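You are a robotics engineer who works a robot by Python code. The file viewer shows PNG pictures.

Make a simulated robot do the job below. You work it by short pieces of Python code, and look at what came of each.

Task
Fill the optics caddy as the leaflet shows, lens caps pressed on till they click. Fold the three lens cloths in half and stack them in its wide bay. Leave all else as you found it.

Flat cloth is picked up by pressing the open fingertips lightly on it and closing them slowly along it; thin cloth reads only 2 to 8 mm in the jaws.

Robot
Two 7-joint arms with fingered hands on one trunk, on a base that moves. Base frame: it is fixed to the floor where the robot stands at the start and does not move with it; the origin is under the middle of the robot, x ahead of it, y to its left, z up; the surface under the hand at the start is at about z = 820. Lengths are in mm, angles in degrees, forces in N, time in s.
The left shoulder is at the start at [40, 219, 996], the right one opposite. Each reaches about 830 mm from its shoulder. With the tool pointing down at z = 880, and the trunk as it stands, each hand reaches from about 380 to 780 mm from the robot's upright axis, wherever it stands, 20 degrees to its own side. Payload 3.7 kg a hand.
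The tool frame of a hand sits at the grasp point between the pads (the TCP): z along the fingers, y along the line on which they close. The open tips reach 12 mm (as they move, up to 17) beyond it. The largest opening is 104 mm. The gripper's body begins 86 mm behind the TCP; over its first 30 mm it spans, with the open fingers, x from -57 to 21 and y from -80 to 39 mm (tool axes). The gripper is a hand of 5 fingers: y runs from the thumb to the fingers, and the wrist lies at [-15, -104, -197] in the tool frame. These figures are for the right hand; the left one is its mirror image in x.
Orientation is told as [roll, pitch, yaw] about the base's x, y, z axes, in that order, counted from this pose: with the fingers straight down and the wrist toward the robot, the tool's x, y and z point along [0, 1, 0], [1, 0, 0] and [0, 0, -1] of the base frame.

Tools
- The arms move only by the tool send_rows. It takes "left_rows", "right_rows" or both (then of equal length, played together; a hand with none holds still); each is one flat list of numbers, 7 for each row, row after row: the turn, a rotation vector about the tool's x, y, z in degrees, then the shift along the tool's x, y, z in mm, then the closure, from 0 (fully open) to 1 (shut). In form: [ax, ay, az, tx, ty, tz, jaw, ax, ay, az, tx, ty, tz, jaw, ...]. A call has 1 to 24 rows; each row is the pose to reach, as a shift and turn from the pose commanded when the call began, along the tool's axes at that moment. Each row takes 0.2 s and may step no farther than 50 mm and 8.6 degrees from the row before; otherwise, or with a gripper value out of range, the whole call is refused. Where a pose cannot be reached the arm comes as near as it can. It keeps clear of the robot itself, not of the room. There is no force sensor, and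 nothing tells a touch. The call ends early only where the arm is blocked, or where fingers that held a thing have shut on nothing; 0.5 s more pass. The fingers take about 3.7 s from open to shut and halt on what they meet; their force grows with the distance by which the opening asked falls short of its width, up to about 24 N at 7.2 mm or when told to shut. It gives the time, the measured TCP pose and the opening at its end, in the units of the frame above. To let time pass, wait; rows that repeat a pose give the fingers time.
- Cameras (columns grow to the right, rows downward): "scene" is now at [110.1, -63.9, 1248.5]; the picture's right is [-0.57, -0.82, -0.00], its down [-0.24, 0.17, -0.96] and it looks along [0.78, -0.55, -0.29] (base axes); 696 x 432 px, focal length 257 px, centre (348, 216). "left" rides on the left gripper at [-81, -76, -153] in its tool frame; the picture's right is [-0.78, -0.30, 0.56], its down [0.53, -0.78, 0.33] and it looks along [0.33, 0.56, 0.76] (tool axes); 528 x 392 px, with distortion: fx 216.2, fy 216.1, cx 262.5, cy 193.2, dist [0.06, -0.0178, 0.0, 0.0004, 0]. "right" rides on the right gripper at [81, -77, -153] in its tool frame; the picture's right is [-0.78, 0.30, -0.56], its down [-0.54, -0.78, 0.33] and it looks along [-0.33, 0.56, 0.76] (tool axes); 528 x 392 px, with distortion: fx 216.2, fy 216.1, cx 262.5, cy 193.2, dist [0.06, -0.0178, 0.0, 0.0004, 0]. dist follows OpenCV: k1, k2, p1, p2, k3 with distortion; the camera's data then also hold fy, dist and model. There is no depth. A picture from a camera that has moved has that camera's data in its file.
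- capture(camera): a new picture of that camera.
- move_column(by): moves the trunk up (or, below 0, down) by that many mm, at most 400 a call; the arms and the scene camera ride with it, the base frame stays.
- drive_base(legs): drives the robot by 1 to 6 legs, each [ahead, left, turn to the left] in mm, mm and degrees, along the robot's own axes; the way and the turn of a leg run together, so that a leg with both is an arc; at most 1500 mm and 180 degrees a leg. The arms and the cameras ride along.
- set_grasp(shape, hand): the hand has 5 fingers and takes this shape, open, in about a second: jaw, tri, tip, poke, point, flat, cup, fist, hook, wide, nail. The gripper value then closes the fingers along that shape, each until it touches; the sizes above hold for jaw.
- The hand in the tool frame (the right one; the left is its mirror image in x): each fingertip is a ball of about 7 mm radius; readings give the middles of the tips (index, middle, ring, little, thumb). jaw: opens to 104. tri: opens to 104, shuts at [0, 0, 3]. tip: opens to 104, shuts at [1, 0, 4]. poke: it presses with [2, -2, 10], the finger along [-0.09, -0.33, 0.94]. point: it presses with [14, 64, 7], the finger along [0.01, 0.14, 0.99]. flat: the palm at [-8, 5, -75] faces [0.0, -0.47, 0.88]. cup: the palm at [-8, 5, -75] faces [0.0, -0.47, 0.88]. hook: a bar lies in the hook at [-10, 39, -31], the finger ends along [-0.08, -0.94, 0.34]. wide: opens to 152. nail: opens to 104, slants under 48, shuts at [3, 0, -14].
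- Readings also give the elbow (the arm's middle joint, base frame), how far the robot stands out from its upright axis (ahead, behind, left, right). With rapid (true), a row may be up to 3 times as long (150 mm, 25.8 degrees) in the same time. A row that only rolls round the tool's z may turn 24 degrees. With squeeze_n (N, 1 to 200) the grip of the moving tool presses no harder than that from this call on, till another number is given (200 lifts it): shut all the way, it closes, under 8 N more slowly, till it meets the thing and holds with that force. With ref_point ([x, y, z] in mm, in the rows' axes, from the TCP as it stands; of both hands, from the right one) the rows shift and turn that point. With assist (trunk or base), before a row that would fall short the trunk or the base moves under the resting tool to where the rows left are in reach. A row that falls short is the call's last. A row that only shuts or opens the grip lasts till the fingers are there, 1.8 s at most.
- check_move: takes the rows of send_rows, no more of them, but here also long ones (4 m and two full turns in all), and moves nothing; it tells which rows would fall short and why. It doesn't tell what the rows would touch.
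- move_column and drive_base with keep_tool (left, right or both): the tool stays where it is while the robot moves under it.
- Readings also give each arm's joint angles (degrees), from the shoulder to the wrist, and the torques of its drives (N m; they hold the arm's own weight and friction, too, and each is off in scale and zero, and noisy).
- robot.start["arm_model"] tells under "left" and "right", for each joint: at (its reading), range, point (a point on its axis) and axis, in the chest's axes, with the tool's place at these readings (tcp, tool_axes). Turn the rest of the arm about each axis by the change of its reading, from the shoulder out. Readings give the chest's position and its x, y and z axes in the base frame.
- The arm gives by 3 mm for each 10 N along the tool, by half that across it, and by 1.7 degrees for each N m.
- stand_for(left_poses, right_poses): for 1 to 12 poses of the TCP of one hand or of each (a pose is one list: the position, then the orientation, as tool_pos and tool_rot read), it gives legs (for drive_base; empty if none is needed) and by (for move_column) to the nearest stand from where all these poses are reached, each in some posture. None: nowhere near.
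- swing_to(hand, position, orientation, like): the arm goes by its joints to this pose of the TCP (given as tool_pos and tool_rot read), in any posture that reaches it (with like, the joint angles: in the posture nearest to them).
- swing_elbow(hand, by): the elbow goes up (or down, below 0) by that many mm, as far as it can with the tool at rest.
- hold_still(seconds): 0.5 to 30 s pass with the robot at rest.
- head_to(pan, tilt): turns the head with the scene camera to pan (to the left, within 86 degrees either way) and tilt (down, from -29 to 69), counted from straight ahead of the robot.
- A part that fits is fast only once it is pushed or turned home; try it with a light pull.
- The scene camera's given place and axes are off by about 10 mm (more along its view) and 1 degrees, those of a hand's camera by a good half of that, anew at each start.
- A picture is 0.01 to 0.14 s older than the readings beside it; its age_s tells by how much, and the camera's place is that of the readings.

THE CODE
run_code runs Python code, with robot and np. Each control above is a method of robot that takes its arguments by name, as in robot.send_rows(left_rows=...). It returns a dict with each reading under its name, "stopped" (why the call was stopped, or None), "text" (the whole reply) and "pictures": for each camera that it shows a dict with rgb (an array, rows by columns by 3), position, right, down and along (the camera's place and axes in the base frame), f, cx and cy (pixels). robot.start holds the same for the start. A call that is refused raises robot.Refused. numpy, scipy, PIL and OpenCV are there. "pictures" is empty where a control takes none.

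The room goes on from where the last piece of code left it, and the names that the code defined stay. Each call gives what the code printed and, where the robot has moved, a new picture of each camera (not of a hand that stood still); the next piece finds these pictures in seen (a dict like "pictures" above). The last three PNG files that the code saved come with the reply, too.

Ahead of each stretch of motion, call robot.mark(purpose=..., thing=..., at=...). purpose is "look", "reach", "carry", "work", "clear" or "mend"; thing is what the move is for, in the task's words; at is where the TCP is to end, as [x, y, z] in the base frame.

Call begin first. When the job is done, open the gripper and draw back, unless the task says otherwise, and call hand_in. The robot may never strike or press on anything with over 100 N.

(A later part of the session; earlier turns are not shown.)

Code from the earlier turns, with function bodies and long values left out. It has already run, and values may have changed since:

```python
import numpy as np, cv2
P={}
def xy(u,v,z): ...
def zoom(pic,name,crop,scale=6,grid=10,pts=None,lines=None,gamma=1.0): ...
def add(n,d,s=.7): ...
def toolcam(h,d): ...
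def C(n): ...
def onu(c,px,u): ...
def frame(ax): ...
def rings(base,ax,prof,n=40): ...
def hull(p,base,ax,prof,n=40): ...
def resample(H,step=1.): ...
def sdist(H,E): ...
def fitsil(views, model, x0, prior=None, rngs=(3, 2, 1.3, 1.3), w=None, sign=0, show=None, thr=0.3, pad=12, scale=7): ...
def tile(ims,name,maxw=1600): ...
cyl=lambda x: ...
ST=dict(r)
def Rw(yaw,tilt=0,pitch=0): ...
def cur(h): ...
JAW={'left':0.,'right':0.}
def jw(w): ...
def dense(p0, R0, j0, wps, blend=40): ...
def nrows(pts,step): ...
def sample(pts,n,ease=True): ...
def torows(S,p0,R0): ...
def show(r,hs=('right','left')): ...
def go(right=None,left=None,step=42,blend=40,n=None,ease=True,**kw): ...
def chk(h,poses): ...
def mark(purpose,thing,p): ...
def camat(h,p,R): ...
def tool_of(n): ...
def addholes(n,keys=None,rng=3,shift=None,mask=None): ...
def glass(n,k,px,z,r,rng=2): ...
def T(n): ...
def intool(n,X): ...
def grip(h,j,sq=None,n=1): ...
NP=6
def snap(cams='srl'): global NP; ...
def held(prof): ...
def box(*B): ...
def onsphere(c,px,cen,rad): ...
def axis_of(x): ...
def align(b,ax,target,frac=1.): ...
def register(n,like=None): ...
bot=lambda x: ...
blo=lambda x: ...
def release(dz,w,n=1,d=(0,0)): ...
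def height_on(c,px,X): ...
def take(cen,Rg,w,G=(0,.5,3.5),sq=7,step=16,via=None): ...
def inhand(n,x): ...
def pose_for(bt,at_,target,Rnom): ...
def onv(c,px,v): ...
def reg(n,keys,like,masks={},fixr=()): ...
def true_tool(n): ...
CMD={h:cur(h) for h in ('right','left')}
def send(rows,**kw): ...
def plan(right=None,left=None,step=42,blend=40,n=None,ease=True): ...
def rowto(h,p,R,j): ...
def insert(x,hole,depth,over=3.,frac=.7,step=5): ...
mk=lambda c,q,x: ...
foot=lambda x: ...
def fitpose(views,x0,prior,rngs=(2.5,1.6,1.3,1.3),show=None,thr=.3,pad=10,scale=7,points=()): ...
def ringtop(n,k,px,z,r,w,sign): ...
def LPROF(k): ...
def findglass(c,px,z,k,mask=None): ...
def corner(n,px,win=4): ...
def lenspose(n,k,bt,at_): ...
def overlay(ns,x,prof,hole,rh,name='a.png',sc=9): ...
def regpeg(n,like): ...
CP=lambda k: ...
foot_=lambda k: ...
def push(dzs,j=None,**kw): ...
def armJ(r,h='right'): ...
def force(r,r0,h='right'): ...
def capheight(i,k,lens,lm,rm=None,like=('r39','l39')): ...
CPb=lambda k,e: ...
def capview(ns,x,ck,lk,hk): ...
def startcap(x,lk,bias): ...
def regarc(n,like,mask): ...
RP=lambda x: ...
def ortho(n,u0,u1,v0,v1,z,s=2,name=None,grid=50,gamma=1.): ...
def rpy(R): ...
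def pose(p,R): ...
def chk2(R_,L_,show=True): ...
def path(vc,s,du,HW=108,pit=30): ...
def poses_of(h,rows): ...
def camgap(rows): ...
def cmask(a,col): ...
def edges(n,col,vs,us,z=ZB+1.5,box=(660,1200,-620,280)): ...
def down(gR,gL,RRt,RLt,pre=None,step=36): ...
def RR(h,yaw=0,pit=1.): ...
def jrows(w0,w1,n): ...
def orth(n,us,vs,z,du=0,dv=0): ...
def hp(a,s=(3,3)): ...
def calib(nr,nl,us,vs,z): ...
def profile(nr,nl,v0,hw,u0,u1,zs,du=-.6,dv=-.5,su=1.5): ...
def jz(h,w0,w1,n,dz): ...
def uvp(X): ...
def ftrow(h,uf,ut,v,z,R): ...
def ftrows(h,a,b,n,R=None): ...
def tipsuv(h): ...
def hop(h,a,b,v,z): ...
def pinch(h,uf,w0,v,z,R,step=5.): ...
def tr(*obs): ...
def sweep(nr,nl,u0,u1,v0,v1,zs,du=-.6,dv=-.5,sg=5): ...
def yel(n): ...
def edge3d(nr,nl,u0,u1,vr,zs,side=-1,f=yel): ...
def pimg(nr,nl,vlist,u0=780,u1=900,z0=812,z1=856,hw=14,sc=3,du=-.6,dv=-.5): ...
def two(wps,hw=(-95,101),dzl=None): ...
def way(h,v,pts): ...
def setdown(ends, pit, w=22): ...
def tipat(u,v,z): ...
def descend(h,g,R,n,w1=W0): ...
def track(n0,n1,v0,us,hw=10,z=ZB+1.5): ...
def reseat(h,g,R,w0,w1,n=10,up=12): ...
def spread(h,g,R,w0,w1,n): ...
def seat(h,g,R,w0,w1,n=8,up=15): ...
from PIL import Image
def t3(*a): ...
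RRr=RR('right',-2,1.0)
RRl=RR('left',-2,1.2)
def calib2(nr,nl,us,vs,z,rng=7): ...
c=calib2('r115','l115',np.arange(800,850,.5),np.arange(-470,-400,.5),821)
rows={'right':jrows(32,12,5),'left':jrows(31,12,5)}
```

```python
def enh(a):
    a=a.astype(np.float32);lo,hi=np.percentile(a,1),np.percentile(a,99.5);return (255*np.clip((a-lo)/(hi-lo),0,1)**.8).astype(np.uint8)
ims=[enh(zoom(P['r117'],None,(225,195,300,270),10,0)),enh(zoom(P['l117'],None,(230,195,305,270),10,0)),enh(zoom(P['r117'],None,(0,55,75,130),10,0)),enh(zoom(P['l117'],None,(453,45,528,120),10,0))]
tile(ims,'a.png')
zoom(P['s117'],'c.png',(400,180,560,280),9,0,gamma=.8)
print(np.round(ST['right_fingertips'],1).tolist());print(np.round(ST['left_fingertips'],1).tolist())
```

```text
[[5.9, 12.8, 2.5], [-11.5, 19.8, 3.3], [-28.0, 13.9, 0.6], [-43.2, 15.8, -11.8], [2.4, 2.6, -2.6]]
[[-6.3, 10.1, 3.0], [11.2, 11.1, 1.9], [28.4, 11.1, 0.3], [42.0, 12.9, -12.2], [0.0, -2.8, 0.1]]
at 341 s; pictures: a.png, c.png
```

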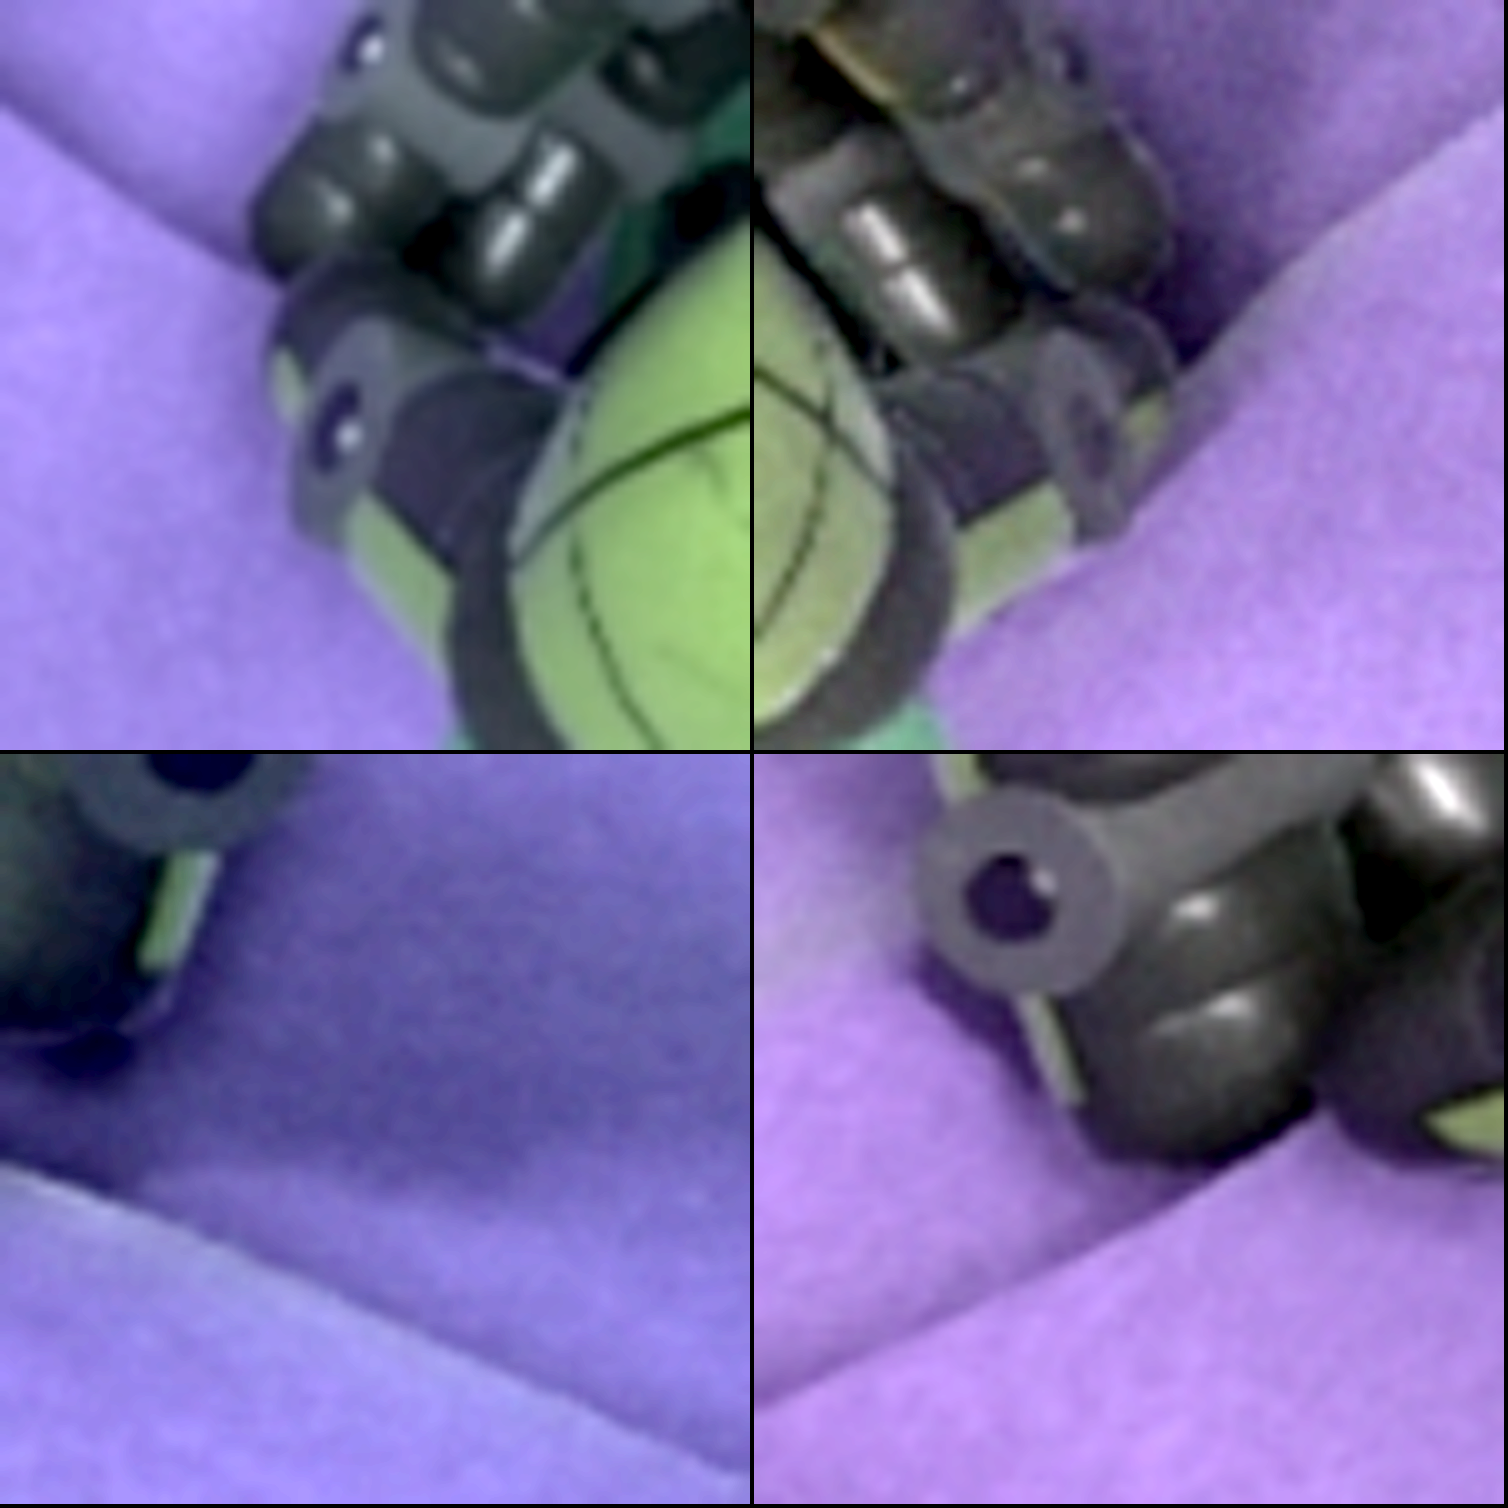

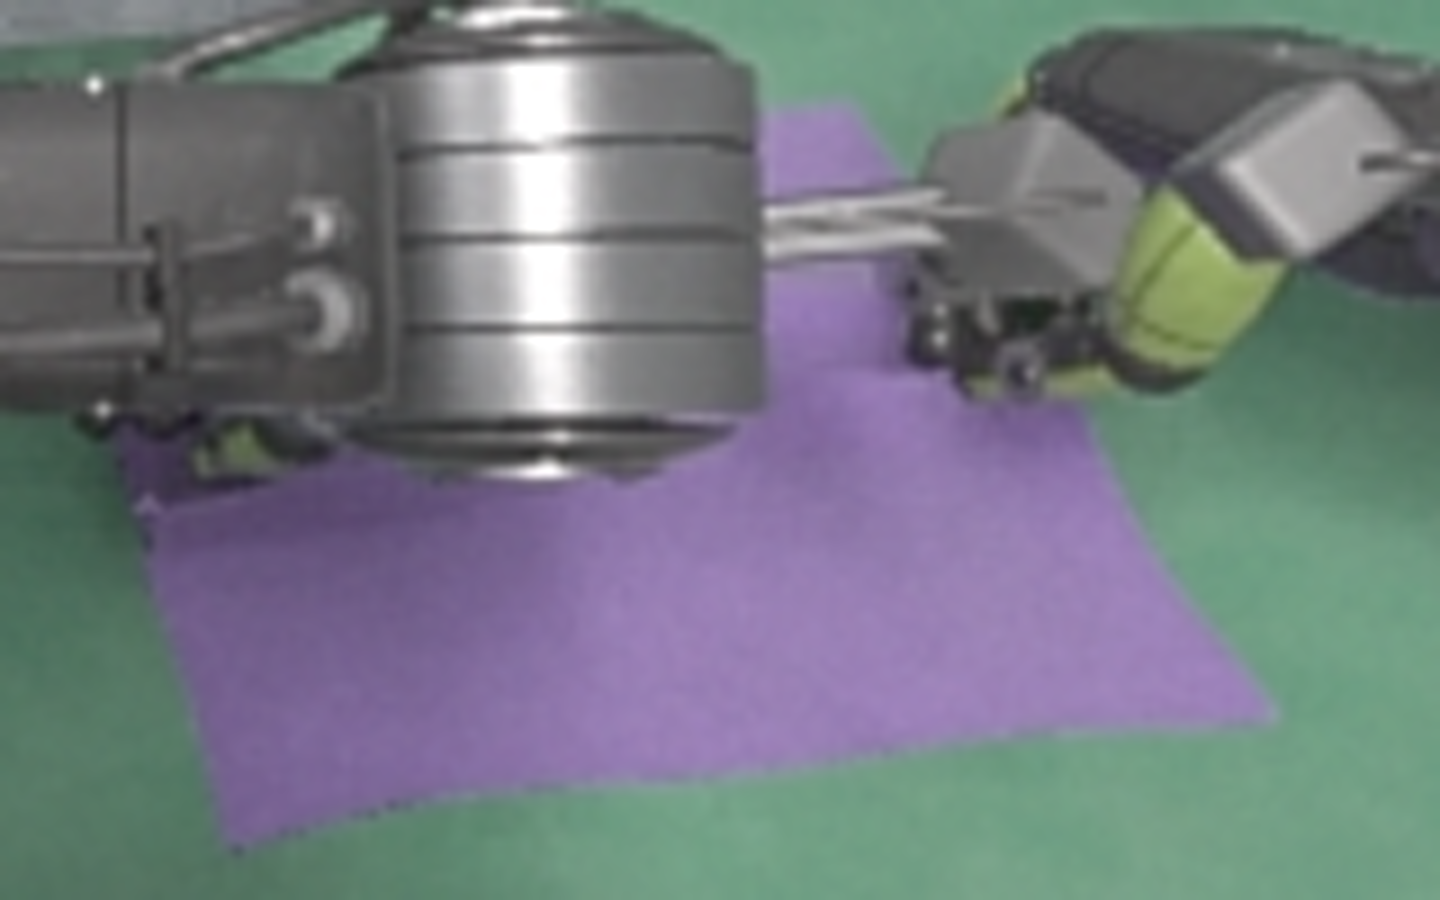

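```python
rows={}
for h,R,(u,v) in(('right',RRr,(824,-533)),('left',RRl,(824,-334))):
    p=CMD[h][0];w0=12
    a=[rowto(h,p+[0,0,dz],R,jw(w)) for dz,w in((5,13),(14,15),(23,20))]
    b=[rowto(h,p+(xy(u,v,856)-p)*t+[0,0,23*(1-t)],R,jw(w)) for t,w in zip((.25,.5,.75,1.),(26,32,38,44))]
    rows[h]=np.array(a+b)
mark('mend','purple lens cloth',xy(824,-533,856))
r=send(rows);print(tipsuv('right'),tipsuv('left'))
snap('srl')
for n in('r%d'%NP,'l%d'%NP,'s%d'%NP): edges(n,'purple',[-335,-350,-430,-515,-530],[])
tile([enh(ortho(n%NP,700,960,-590,-280,821,2.4,None)) for n in('r%d','l%d')],'b.png')
Image.fromarray(pimg('r%d'%NP,'l%d'%NP,[-360,-385,-410,-440,-475,-500],u0=780,u1=890,hw=12,du=-2,dv=1.5,z0=814,z1=850)).save('a.png')
```

```text
t 342.9 stopped None
 right uv [ 823.3 -532.7  855.4] rot [3.2, -0.8, 6.3] w 43.9 elbow [ 437.4 -639.7 1095.1] q [77.2, 92.3, -85.8, 114.0, 70.3, -46.9, 32.4]
 left uv [ 824.7 -333.5  855.8] rot [-2.9, -1.2, 6.5] w 42.2 elbow [ 722.8   -7.8 1051.8] q [81.6, -19.2, -90.3, 75.8, 43.3, -90.0, 94.1] chestz 1094
["left joints allow a turn about the tool's z of: [130.0, -10.0]", "right joints allow a turn about the tool's z of: [150.0, -180.0]"]
  right meas-cmd [-0.7  0.3 -0.6] [0.18, 0.22, -0.2]
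  left meas-cmd [ 0.7  0.5 -0.2] [0.1, 0.01, 0.0]
[[852.3, -527.7, 852.3], [851.5, -545.0, 850.7], [793.0, -531.1, 852.5]] [[853.9, -340.5, 851.7], [854.0, -324.1, 851.5], [794.6, -331.8, 852.4]]
pictures 118
r118 purple v:near,far [(-335, np.float64(835.5), np.float64(915.0)), (-350, np.float64(816.0), np.float64(917.0)), (-430, np.float64(727.5), np.float64(932.0)), (-515, np.float64(731.0), np.float64(929.5)), (-530, np.float64(729.5), np.float64(930.5))]
r118 purple u:right,left []
l118 purple v:near,far [(-335, np.float64(717.5), np.float64(911.5)), (-350, np.float64(721.0), np.float64(913.5)), (-430, np.float64(725.5), np.float64(928.0)), (-515, np.float64(791.5), np.float64(925.5)), (-530, np.float64(809.0), np.float64(926.5))]
l118 purple u:right,left []
s118 purple v:near,far [(-335, np.float64(719.5), np.float64(871.0)), (-350, np.float64(723.0), np.float64(873.5)), (-430, np.float64(728.0), np.float64(841.0)), (-515, np.float64(733.0), np.float64(857.0)), (-530, np.float64(731.5), np.float64(870.0))]
s118 purple u:right,left []
at 343 s; pictures: scene, right, left, b.png, a.png
```

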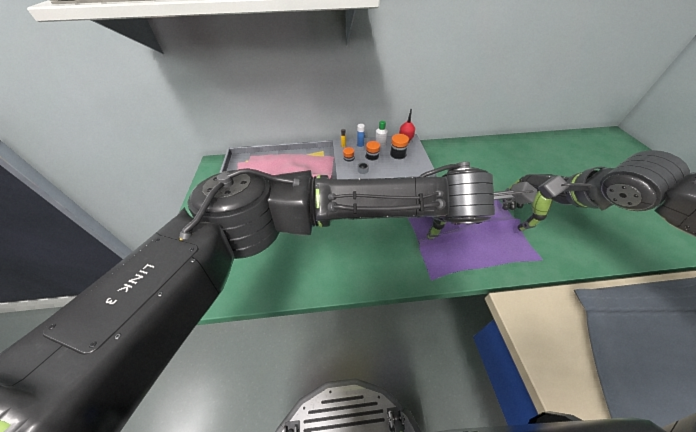

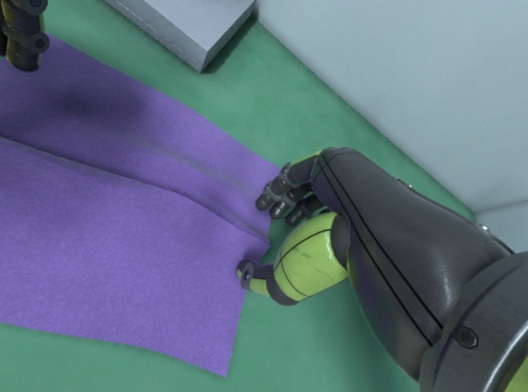

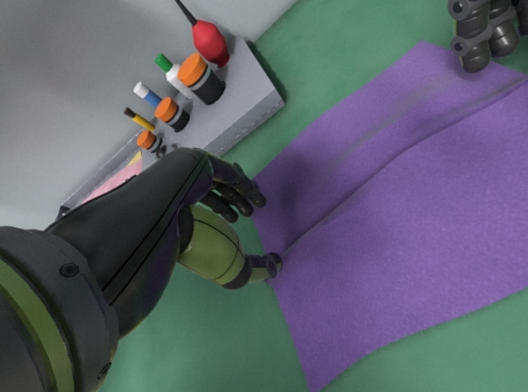

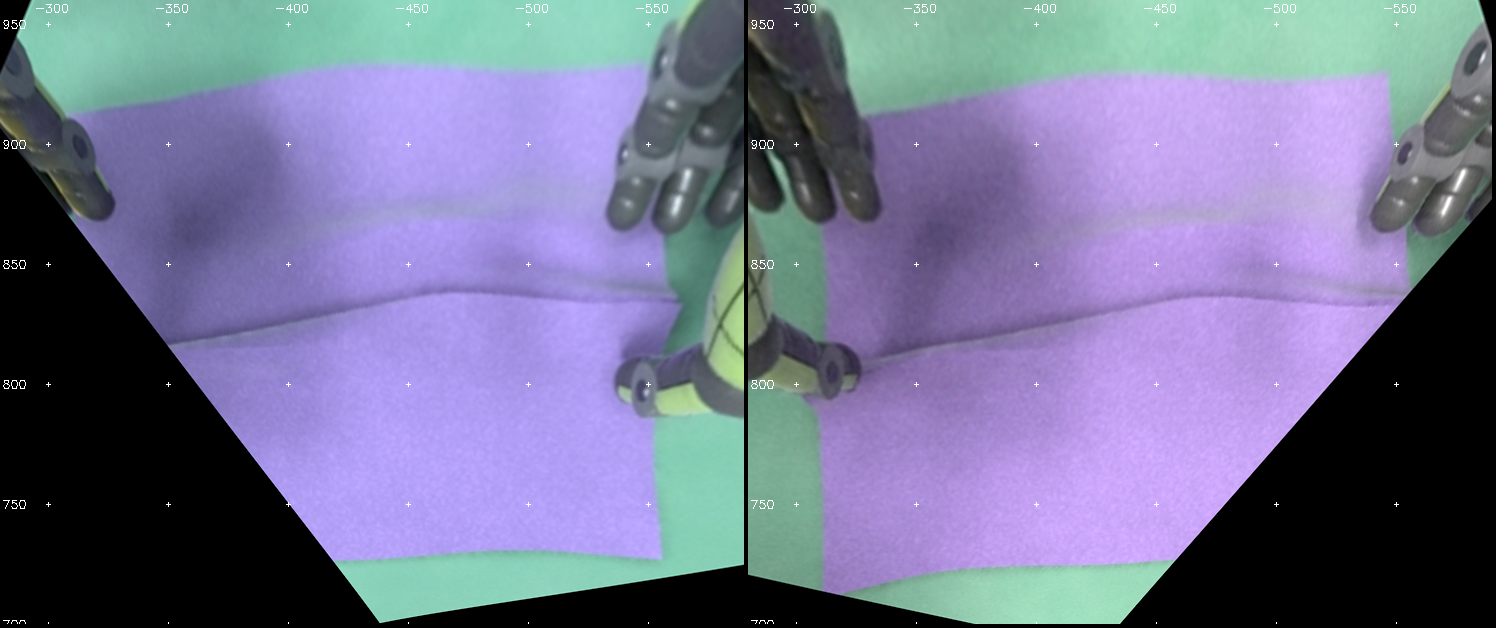

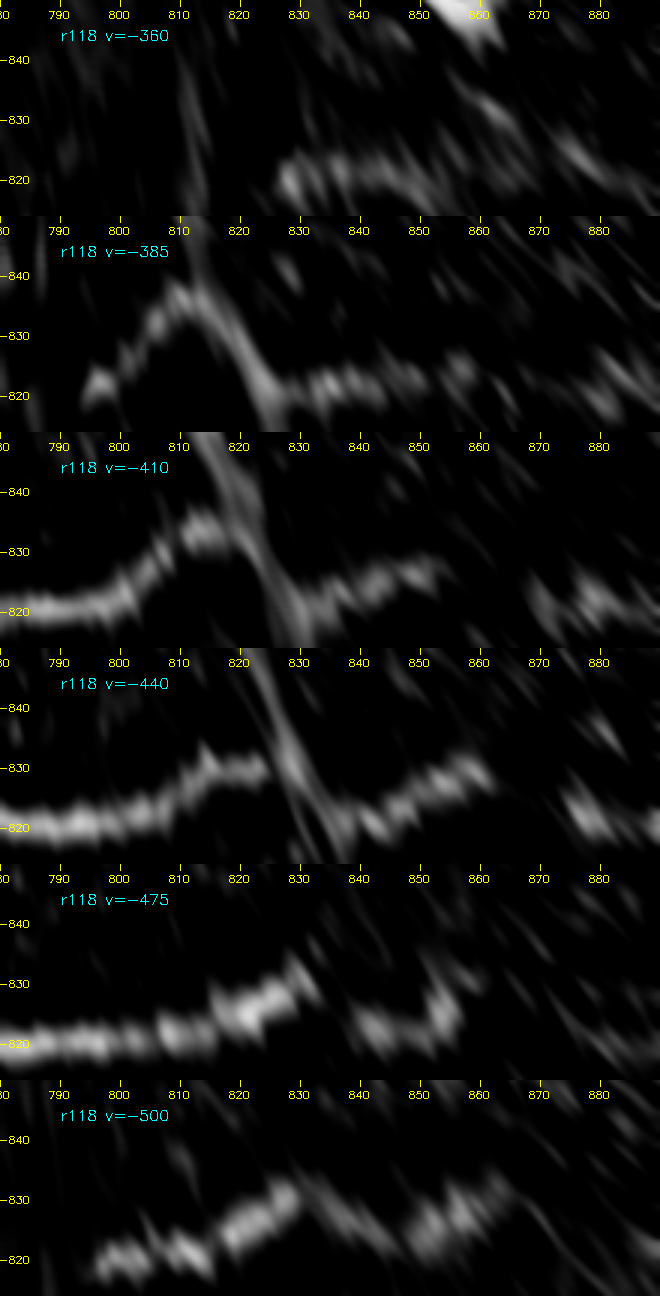

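```python
rows={}
cfg={'right':(RRr,(823.5,-532,828.6),(822,-532,828.8),49,96),'left':(RRl,(806.5,-336,829.6),(815,-336,829.8),49,98)}
for h,(R,a,b,w0,w1) in cfg.items():
    p=CMD[h][0];g=xy(*a);g1=xy(*b)
    s=[rowto(h,p+(g+[0,0,24]-p)*t,R,jw(44+(w0-44)*t)) for t in(.5,1.)]+[rowto(h,g+[0,0,d],R,jw(w0)) for d in(15,8,3,0)]
    n=11
    sp=[rowto(h,g+(g1-g)*i/n,R,jw(w0+(w1-w0)*i/n)) for i in range(1,n+1)]+[rowto(h,g1+[0,0,.05],R,jw(w1))]
    up=[rowto(h,g1+[0,0,d],R,jw(w)) for d,w in((8,w1),(15,w1-3),(18,w1-9))]
    rows[h]=np.array(s+sp+up)
print(len(rows['right']),camgap(rows))
mark('mend','purple lens cloth',xy(822,-532,847))
r=send(rows);print(tipsuv('right'),tipsuv('left'))
snap('srl')
for n in('r%d'%NP,'l%d'%NP,'s%d'%NP): edges(n,'purple',[-335,-350,-430,-515,-530],[])
tile([enh(ortho(n%NP,690,970,-590,-280,821,2.4,None)) for n in('r%d','l%d')],'b.png')
Image.fromarray(pimg('r%d'%NP,'l%d'%NP,[-385,-410,-440,-475],u0=770,u1=900,hw=12,du=-2,dv=1.5,z0=814,z1=850)).save('a.png')
```

```text
21 [54, 55, 55, 55, 55, 55, 55, 54, 54, 54, 53, 53, 53, 53, 52, 52, 52, 52, 52, 52, 52]
t 348.4 stopped None
 right uv [ 821.8 -531.8  846.6] rot [3.2, -0.8, 6.4] w 87.1 elbow [ 438.3 -639.7 1095.2] q [75.7, 92.2, -86.2, 114.1, 68.8, -45.3, 33.5]
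 left uv [ 815.3 -335.7  847.8] rot [-2.9, -1.2, 6.5] w 90.8 elbow [ 721.6  -10.6 1049. ] q [80.9, -19.6, -91.5, 76.6, 42.9, -90.1, 95.8] chestz 1095
["left joints allow a turn about the tool's z of: [130.0, -10.0]", "right joints allow a turn about the tool's z of: [140.0, -190.0]"]
  right meas-cmd [-0.2  0.2 -0.2] [0.18, 0.22, -0.1]
  left meas-cmd [0.3 0.3 0. ] [0.1, 0.01, 0.0]
[[871.2, -527.3, 843.7], [872.0, -543.5, 843.0], [774.4, -530.4, 841.4]] [[867.0, -343.2, 843.8], [866.0, -326.1, 844.4], [764.5, -333.5, 842.9]]
pictures 119
r119 purple v:near,far [(-335, np.float64(836.5), np.float64(929.5)), (-350, np.float64(817.0), np.float64(930.5)), (-430, np.float64(721.5), np.float64(941.5)), (-515, np.float64(716.0), np.float64(938.5)), (-530, np.float64(716.0), np.float64(940.5))]
r119 purple u:right,left []
l119 purple v:near,far [(-335, np.float64(712.0), np.float64(925.0)), (-350, np.float64(716.0), np.float64(926.0)), (-430, np.float64(719.5), np.float64(936.5)), (-515, np.float64(783.0), np.float64(934.5)), (-530, np.float64(800.5), np.float64(936.0))]
l119 purple u:right,left []
s119 purple v:near,far [(-335, np.float64(714.0), np.float64(849.5)), (-350, np.float64(718.0), np.float64(848.5)), (-430, np.float64(722.5), np.float64(813.5)), (-515, np.float64(717.5), np.float64(839.5)), (-530, np.float64(715.5), np.float64(872.0))]
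s119 purple u:right,left []
at 348 s; pictures: scene, right, left, b.png, a.png
```

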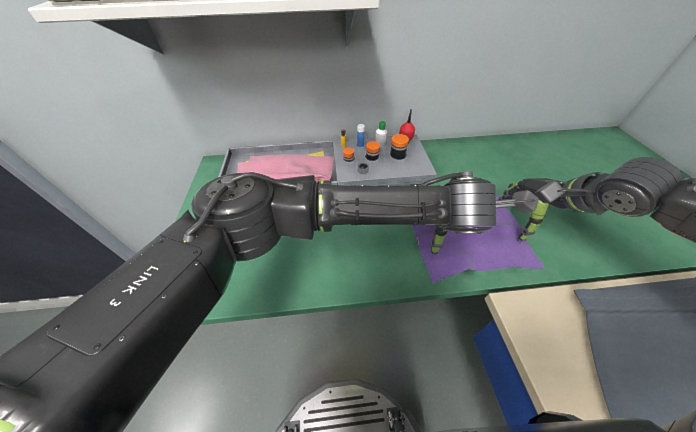

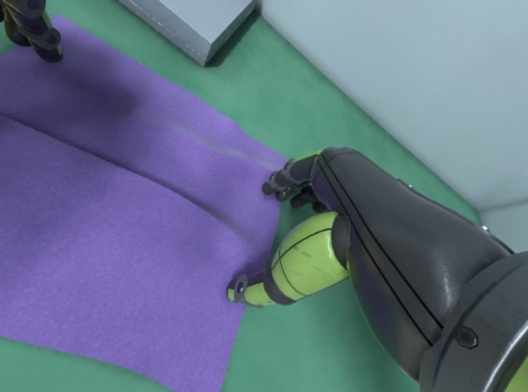

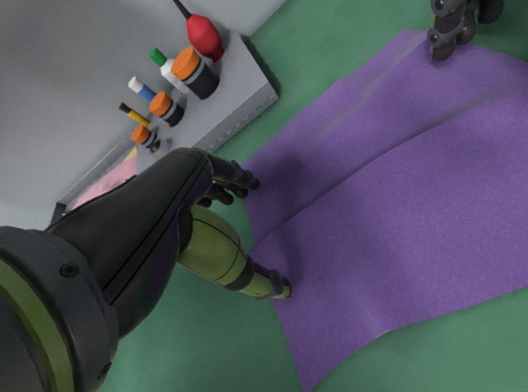

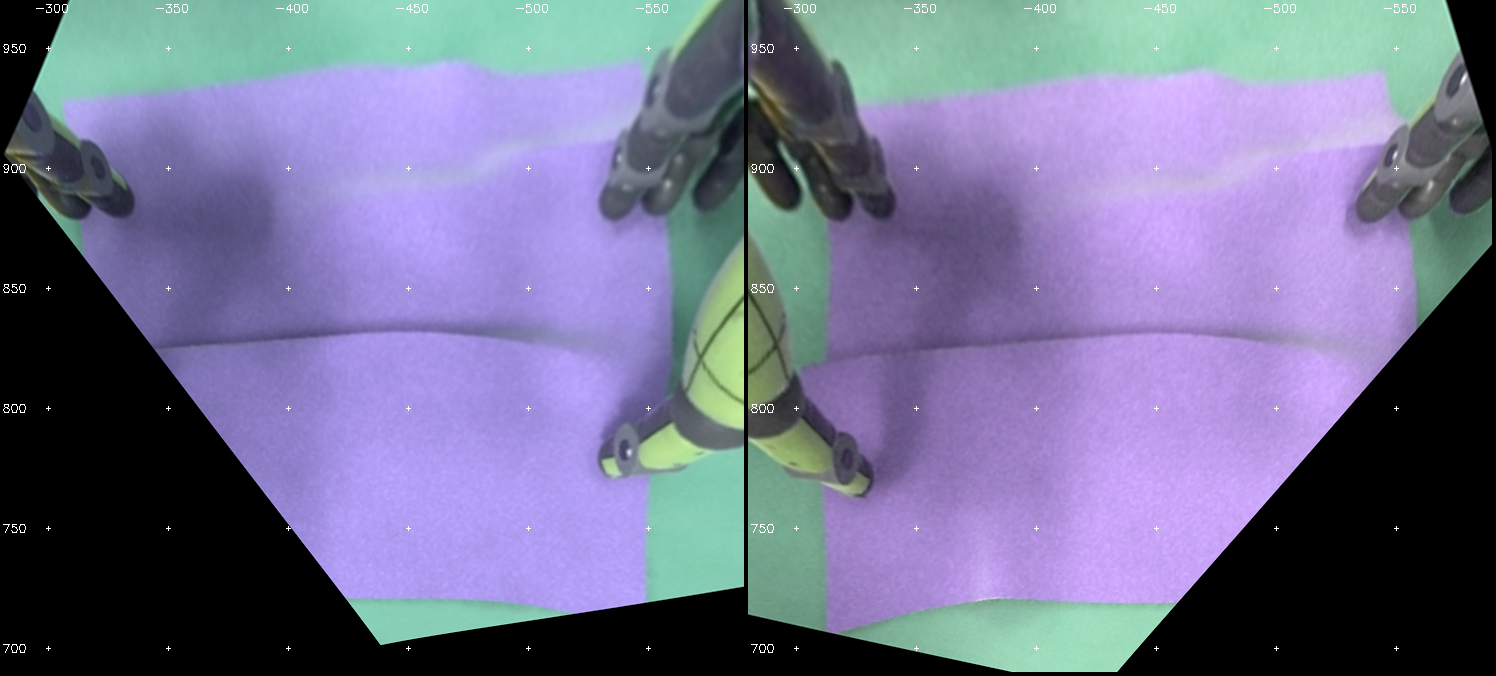

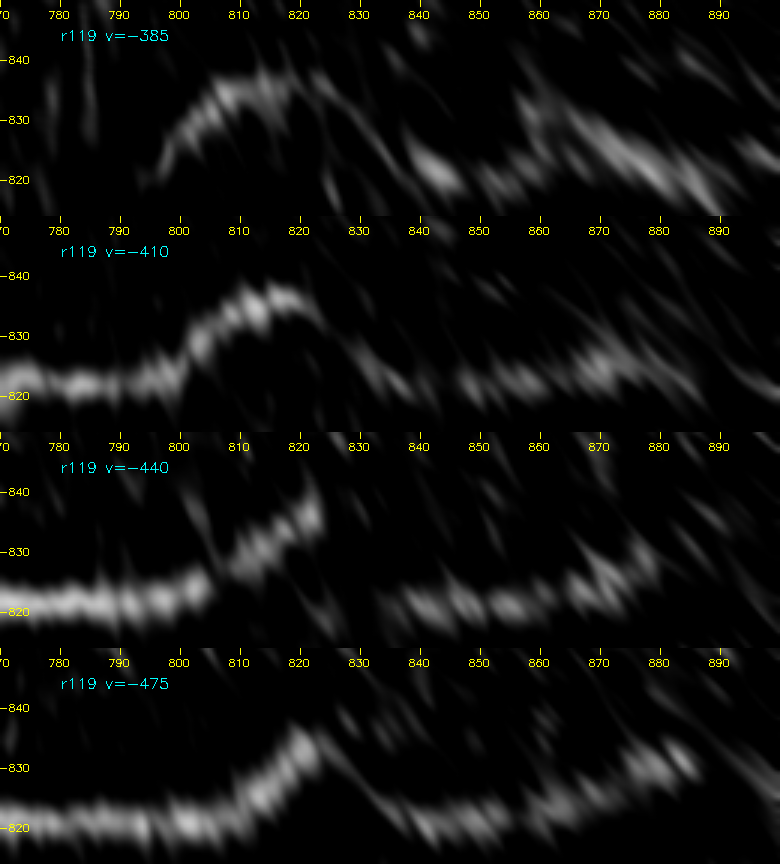

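```python
gR=xy(822,-532,829.3);gL=xy(810,-336,831.5)
rows={}
for h,R,g,w1 in(('right',RRr,gR,38),('left',RRl,gL,26)):
    p=CMD[h][0];w0=104*(1-JAW[h]);n=12
    s=[rowto(h,p+(g+[0,0,16]-p)*i/n,R,jw(w0+(w1-w0)*i/n)) for i in range(1,n+1)]+[rowto(h,g+[0,0,d],R,jw(w1)) for d in(9,4,0)]
    rows[h]=np.array(s)
print(camgap(rows))
mark('reach','purple lens cloth',gR)
r=send(rows);print(tipsuv('right'),tipsuv('left'))
snap('srl')
for n in('r%d'%NP,'l%d'%NP,'s%d'%NP): edges(n,'purple',[-335,-350,-430,-515,-530],[])
tile([enh(zoom(P['r%d'%NP],None,(190,160,320,290),5.8,0)),enh(zoom(P['l%d'%NP],None,(208,160,338,290),5.8,0))],'b.png')
Image.fromarray(pimg('r%d'%NP,'l%d'%NP,[-385,-410,-440,-475],u0=770,u1=900,hw=12,du=-2,dv=1.5,z0=814,z1=850)).save('a.png')
zoom(P['s%d'%NP],'c.png',(400,180,560,290),8,0,gamma=.8)
```

```text
[52, 52, 52, 52, 52, 53, 53, 53, 53, 53, 53, 53, 53, 53, 53]
t 354.0 stopped None
 right uv [ 821.8 -531.4  832.4] rot [3.1, -1.1, 6.4] w 38.6 elbow [ 441.4 -640.4 1094. ] q [74.0, 91.6, -87.4, 113.5, 66.3, -42.6, 35.1]
 left uv [ 809.9 -335.7  833.2] rot [-2.9, -1.3, 6.5] w 26.4 elbow [ 719.3  -11.2 1040. ] q [79.1, -19.8, -92.9, 76.8, 41.4, -89.6, 96.9] chestz 1095
["left joints allow a turn about the tool's z of: [130.0, -10.0]", "right joints allow a turn about the tool's z of: [140.0, -190.0]"]
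  right meas-cmd [-0.2  0.6  3.1] [0.11, -0.09, -0.1]
  left meas-cmd [-0.1  0.3  1.7] [0.11, -0.09, 0.0]
[[848.7, -525.4, 829.9], [847.4, -542.9, 828.3], [795.4, -530.3, 829.2]] [[829.3, -342.4, 830.3], [830.3, -325.9, 828.8], [789.2, -334.9, 830.1]]
pictures 120
r120 purple v:near,far [(-335, np.float64(861.5), np.float64(929.0)), (-350, np.float64(822.5), np.float64(930.0)), (-430, np.float64(721.0), np.float64(941.0)), (-515, np.float64(717.5), np.float64(938.5)), (-530, np.float64(720.0), np.float64(940.0))]
r120 purple u:right,left []
l120 purple v:near,far [(-335, np.float64(712.0), np.float64(924.5)), (-350, np.float64(716.0), np.float64(925.5)), (-430, np.float64(719.5), np.float64(936.0)), (-515, np.float64(783.0), np.float64(934.0)), (-530, np.float64(802.0), np.float64(935.5))]
l120 purple u:right,left []
s120 purple v:near,far [(-335, np.float64(714.0), np.float64(823.0)), (-350, np.float64(718.0), np.float64(789.5)), (-430, np.float64(722.5), np.float64(786.5)), (-515, np.float64(717.5), np.float64(851.5)), (-530, np.float64(715.0), np.float64(850.5))]
s120 purple u:right,left []
at 354 s; pictures: scene, right, left, b.png, a.png, c.png
```

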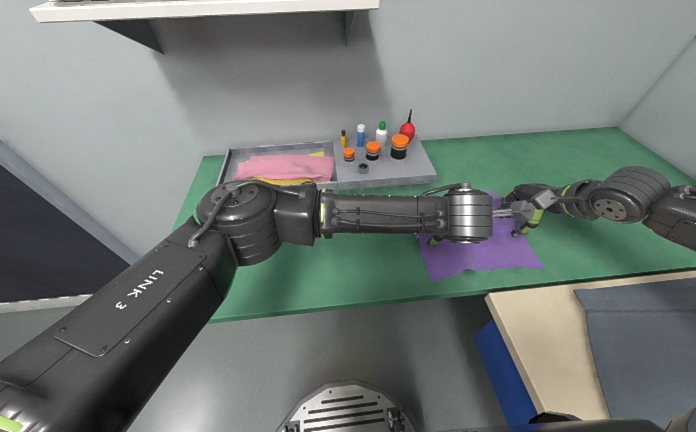

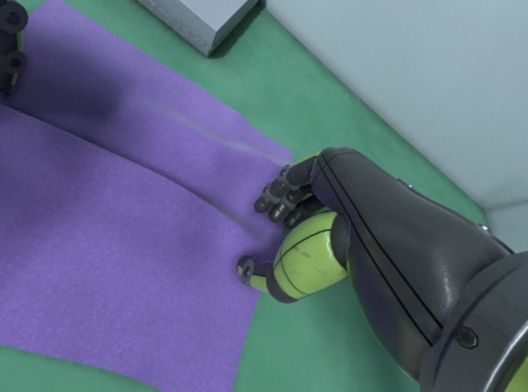

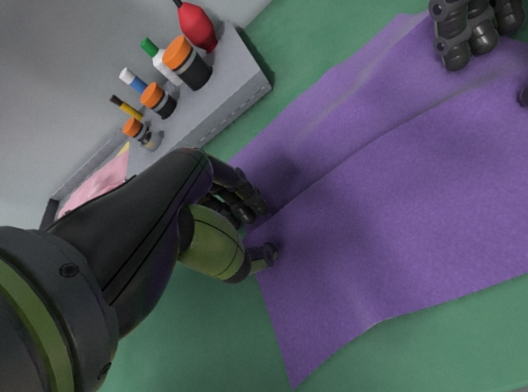

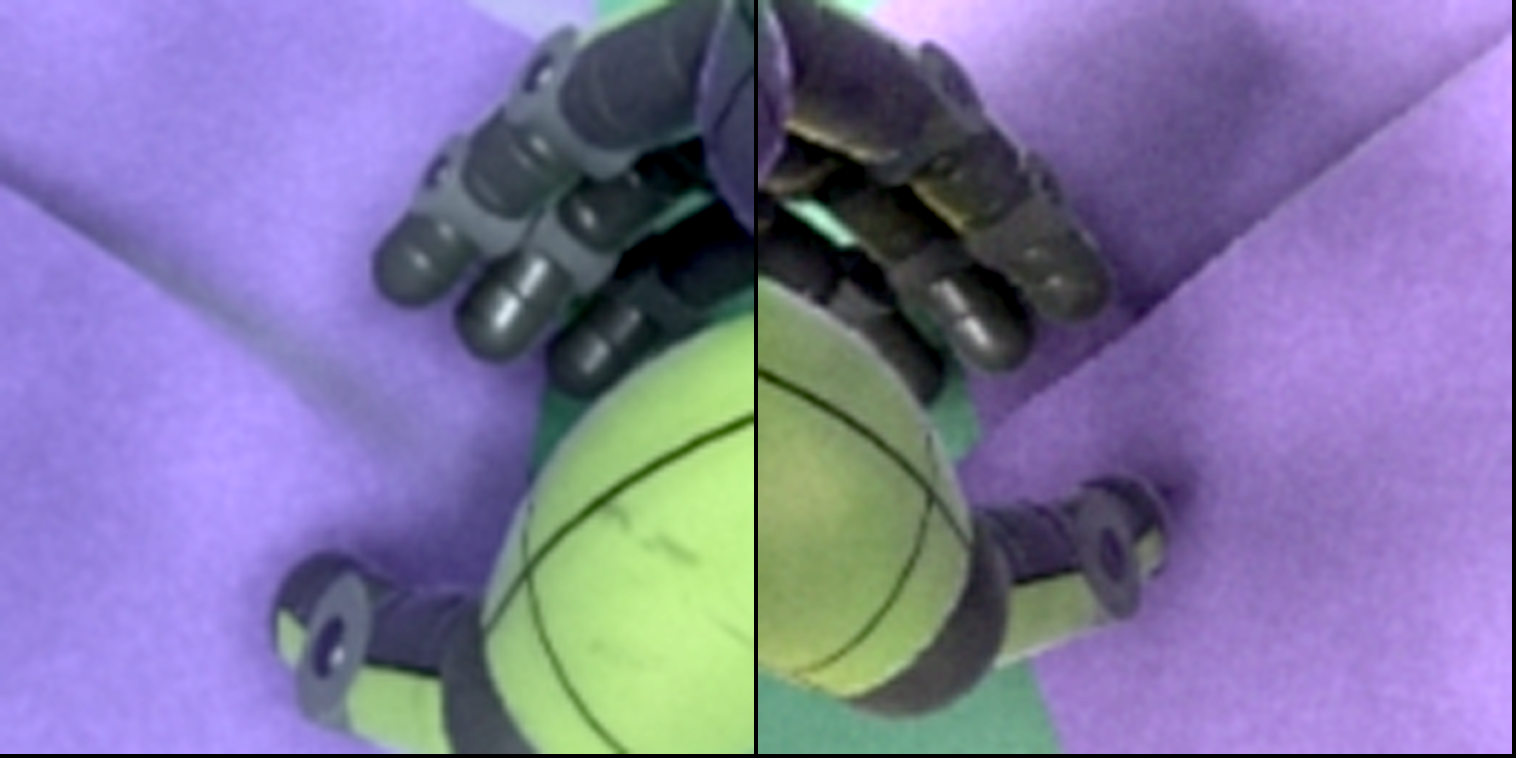

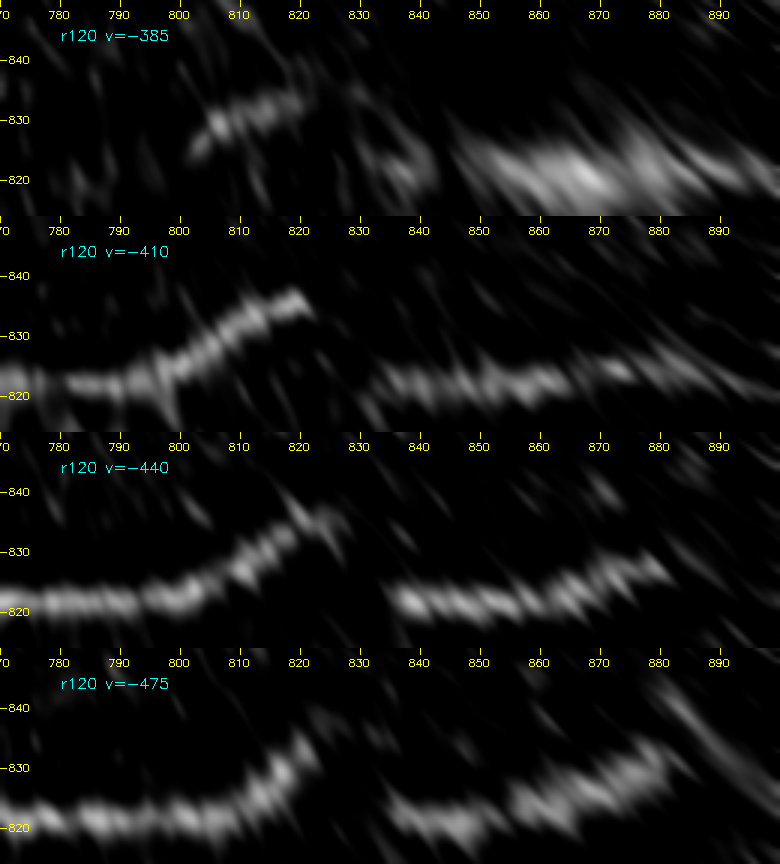

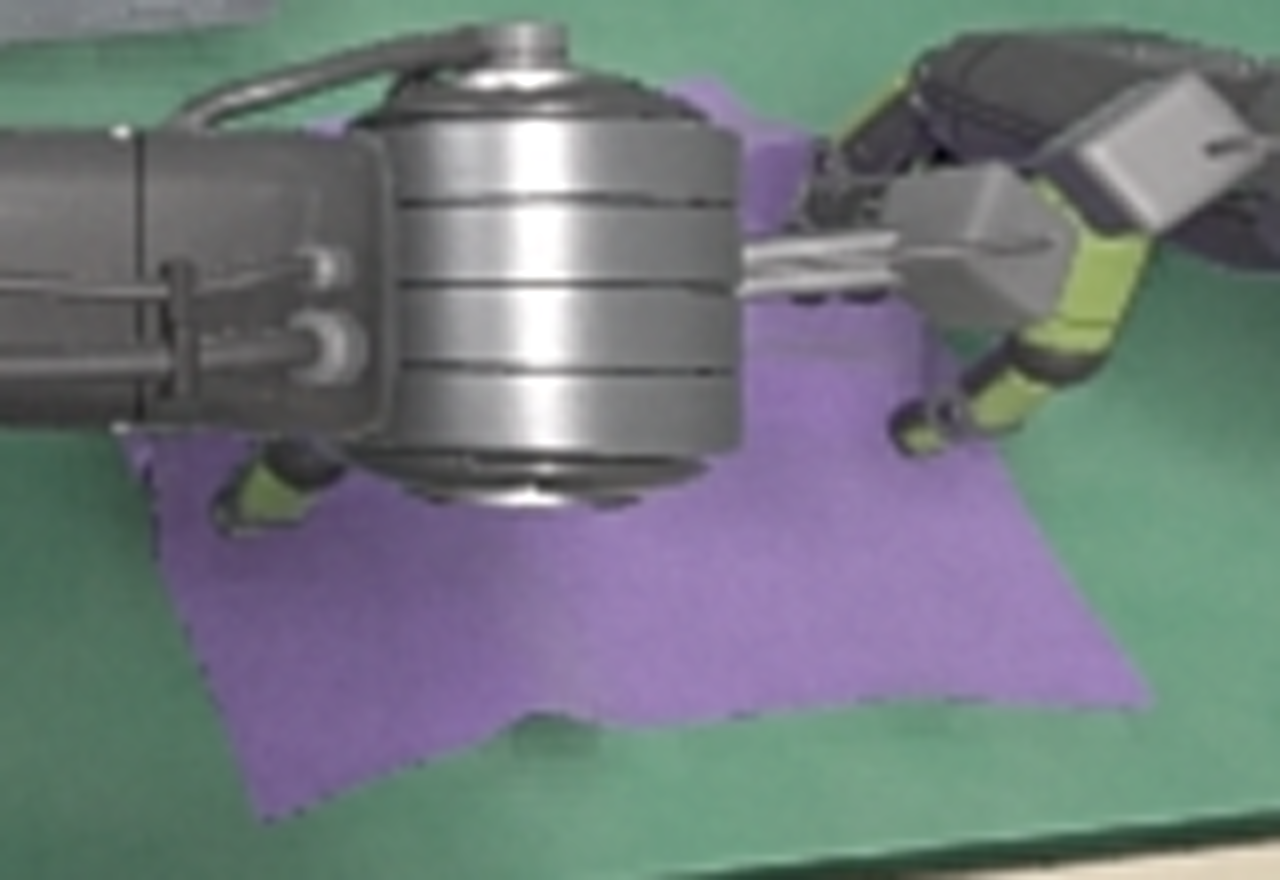

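```python
print(t3(('s120',415,234.4),('l120',242.8,238.4)))
rows={'left':ftrows('left',(830,790,-336,831.5),(818,790,-336,833.2),5,RRl),'right':ftrows('right',(848,796,-532,829.3),(836,804,-532,830),5,RRr)}
for h in rows: rows[h]=np.vstack([rows[h],rows[h][-1:]])
mark('work','purple lens cloth',xy(820,-532,830))
r=send(rows);print(tipsuv('right'),tipsuv('left'))
def look():
    snap('srl')
    for n in('r%d'%NP,'l%d'%NP,'s%d'%NP): edges(n,'purple',[-335,-350,-430,-515,-530],[])
    tile([enh(zoom(P['r%d'%NP],None,(200,170,310,280),6.8,0)),enh(zoom(P['l%d'%NP],None,(218,170,328,280),6.8,0)),enh(zoom(P['r%d'%NP],None,(0,45,110,155),6.8,0)),enh(zoom(P['l%d'%NP],None,(418,20,528,130),6.8,0))],'b.png')
    Image.fromarray(pimg('r%d'%NP,'l%d'%NP,[-385,-410,-440,-475],u0=770,u1=900,hw=12,du=-2,dv=1.5,z0=814,z1=850)).save('a.png')
    zoom(P['s%d'%NP],'c.png',(400,180,560,290),8,0,gamma=.8)
look()
```

```text
(array([ 818.6, -310.5,  826.6]), array([2.2, 2.2]))
t 355.7 stopped None
 left uv [ 804.4 -335.4  833.6] rot [-2.9, -1.2, 6.5] w 10.6 elbow [ 719.1  -11.3 1038.9] q [79.0, -19.9, -92.9, 77.8, 41.4, -90.5, 97.6]
 right uv [ 821.  -531.6  831.6] rot [3.2, -1.1, 6.4] w 12.5 elbow [ 439.2 -640.  1094. ] q [73.8, 91.9, -87.5, 113.7, 66.3, -42.3, 35.1] chestz 1095
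["left joints allow a turn about the tool's z of: [130.0, -10.0]", "right joints allow a turn about the tool's z of: [140.0, -190.0]"]
  left meas-cmd [0.4 0.6 0.4] [0.1, 0.01, 0.0]
  right meas-cmd [1.  0.4 1.6] [0.21, -0.08, -0.1]
[[829.8, -526.4, 829.5], [833.2, -543.7, 827.9], [811.6, -531.0, 830.5]] [[814.2, -341.8, 830.7], [815.9, -325.0, 829.9], [798.5, -335.9, 833.1]]
pictures 121
r121 purple v:near,far [(-335, np.float64(845.5), np.float64(929.0)), (-350, np.float64(822.0), np.float64(930.0)), (-430, np.float64(725.0), np.float64(941.0)), (-515, np.float64(733.0), np.float64(938.5)), (-530, np.float64(732.5), np.float64(940.5))]
r121 purple u:right,left []
l121 purple v:near,far [(-335, np.float64(715.0), np.float64(924.0)), (-350, np.float64(718.5), np.float64(925.0)), (-430, np.float64(723.5), np.float64(935.5)), (-515, np.float64(777.5), np.float64(933.0)), (-530, np.float64(795.0), np.float64(935.0))]
l121 purple u:right,left []
s121 purple v:near,far [(-335, np.float64(717.0), np.float64(799.5)), (-350, np.float64(720.5), np.float64(797.5)), (-430, np.float64(726.5), np.float64(777.0)), (-515, np.float64(735.0), np.float64(842.0)), (-530, np.float64(735.0), np.float64(830.5))]
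s121 purple u:right,left []
at 356 s; pictures: scene, right, left, b.png, a.png, c.png
```

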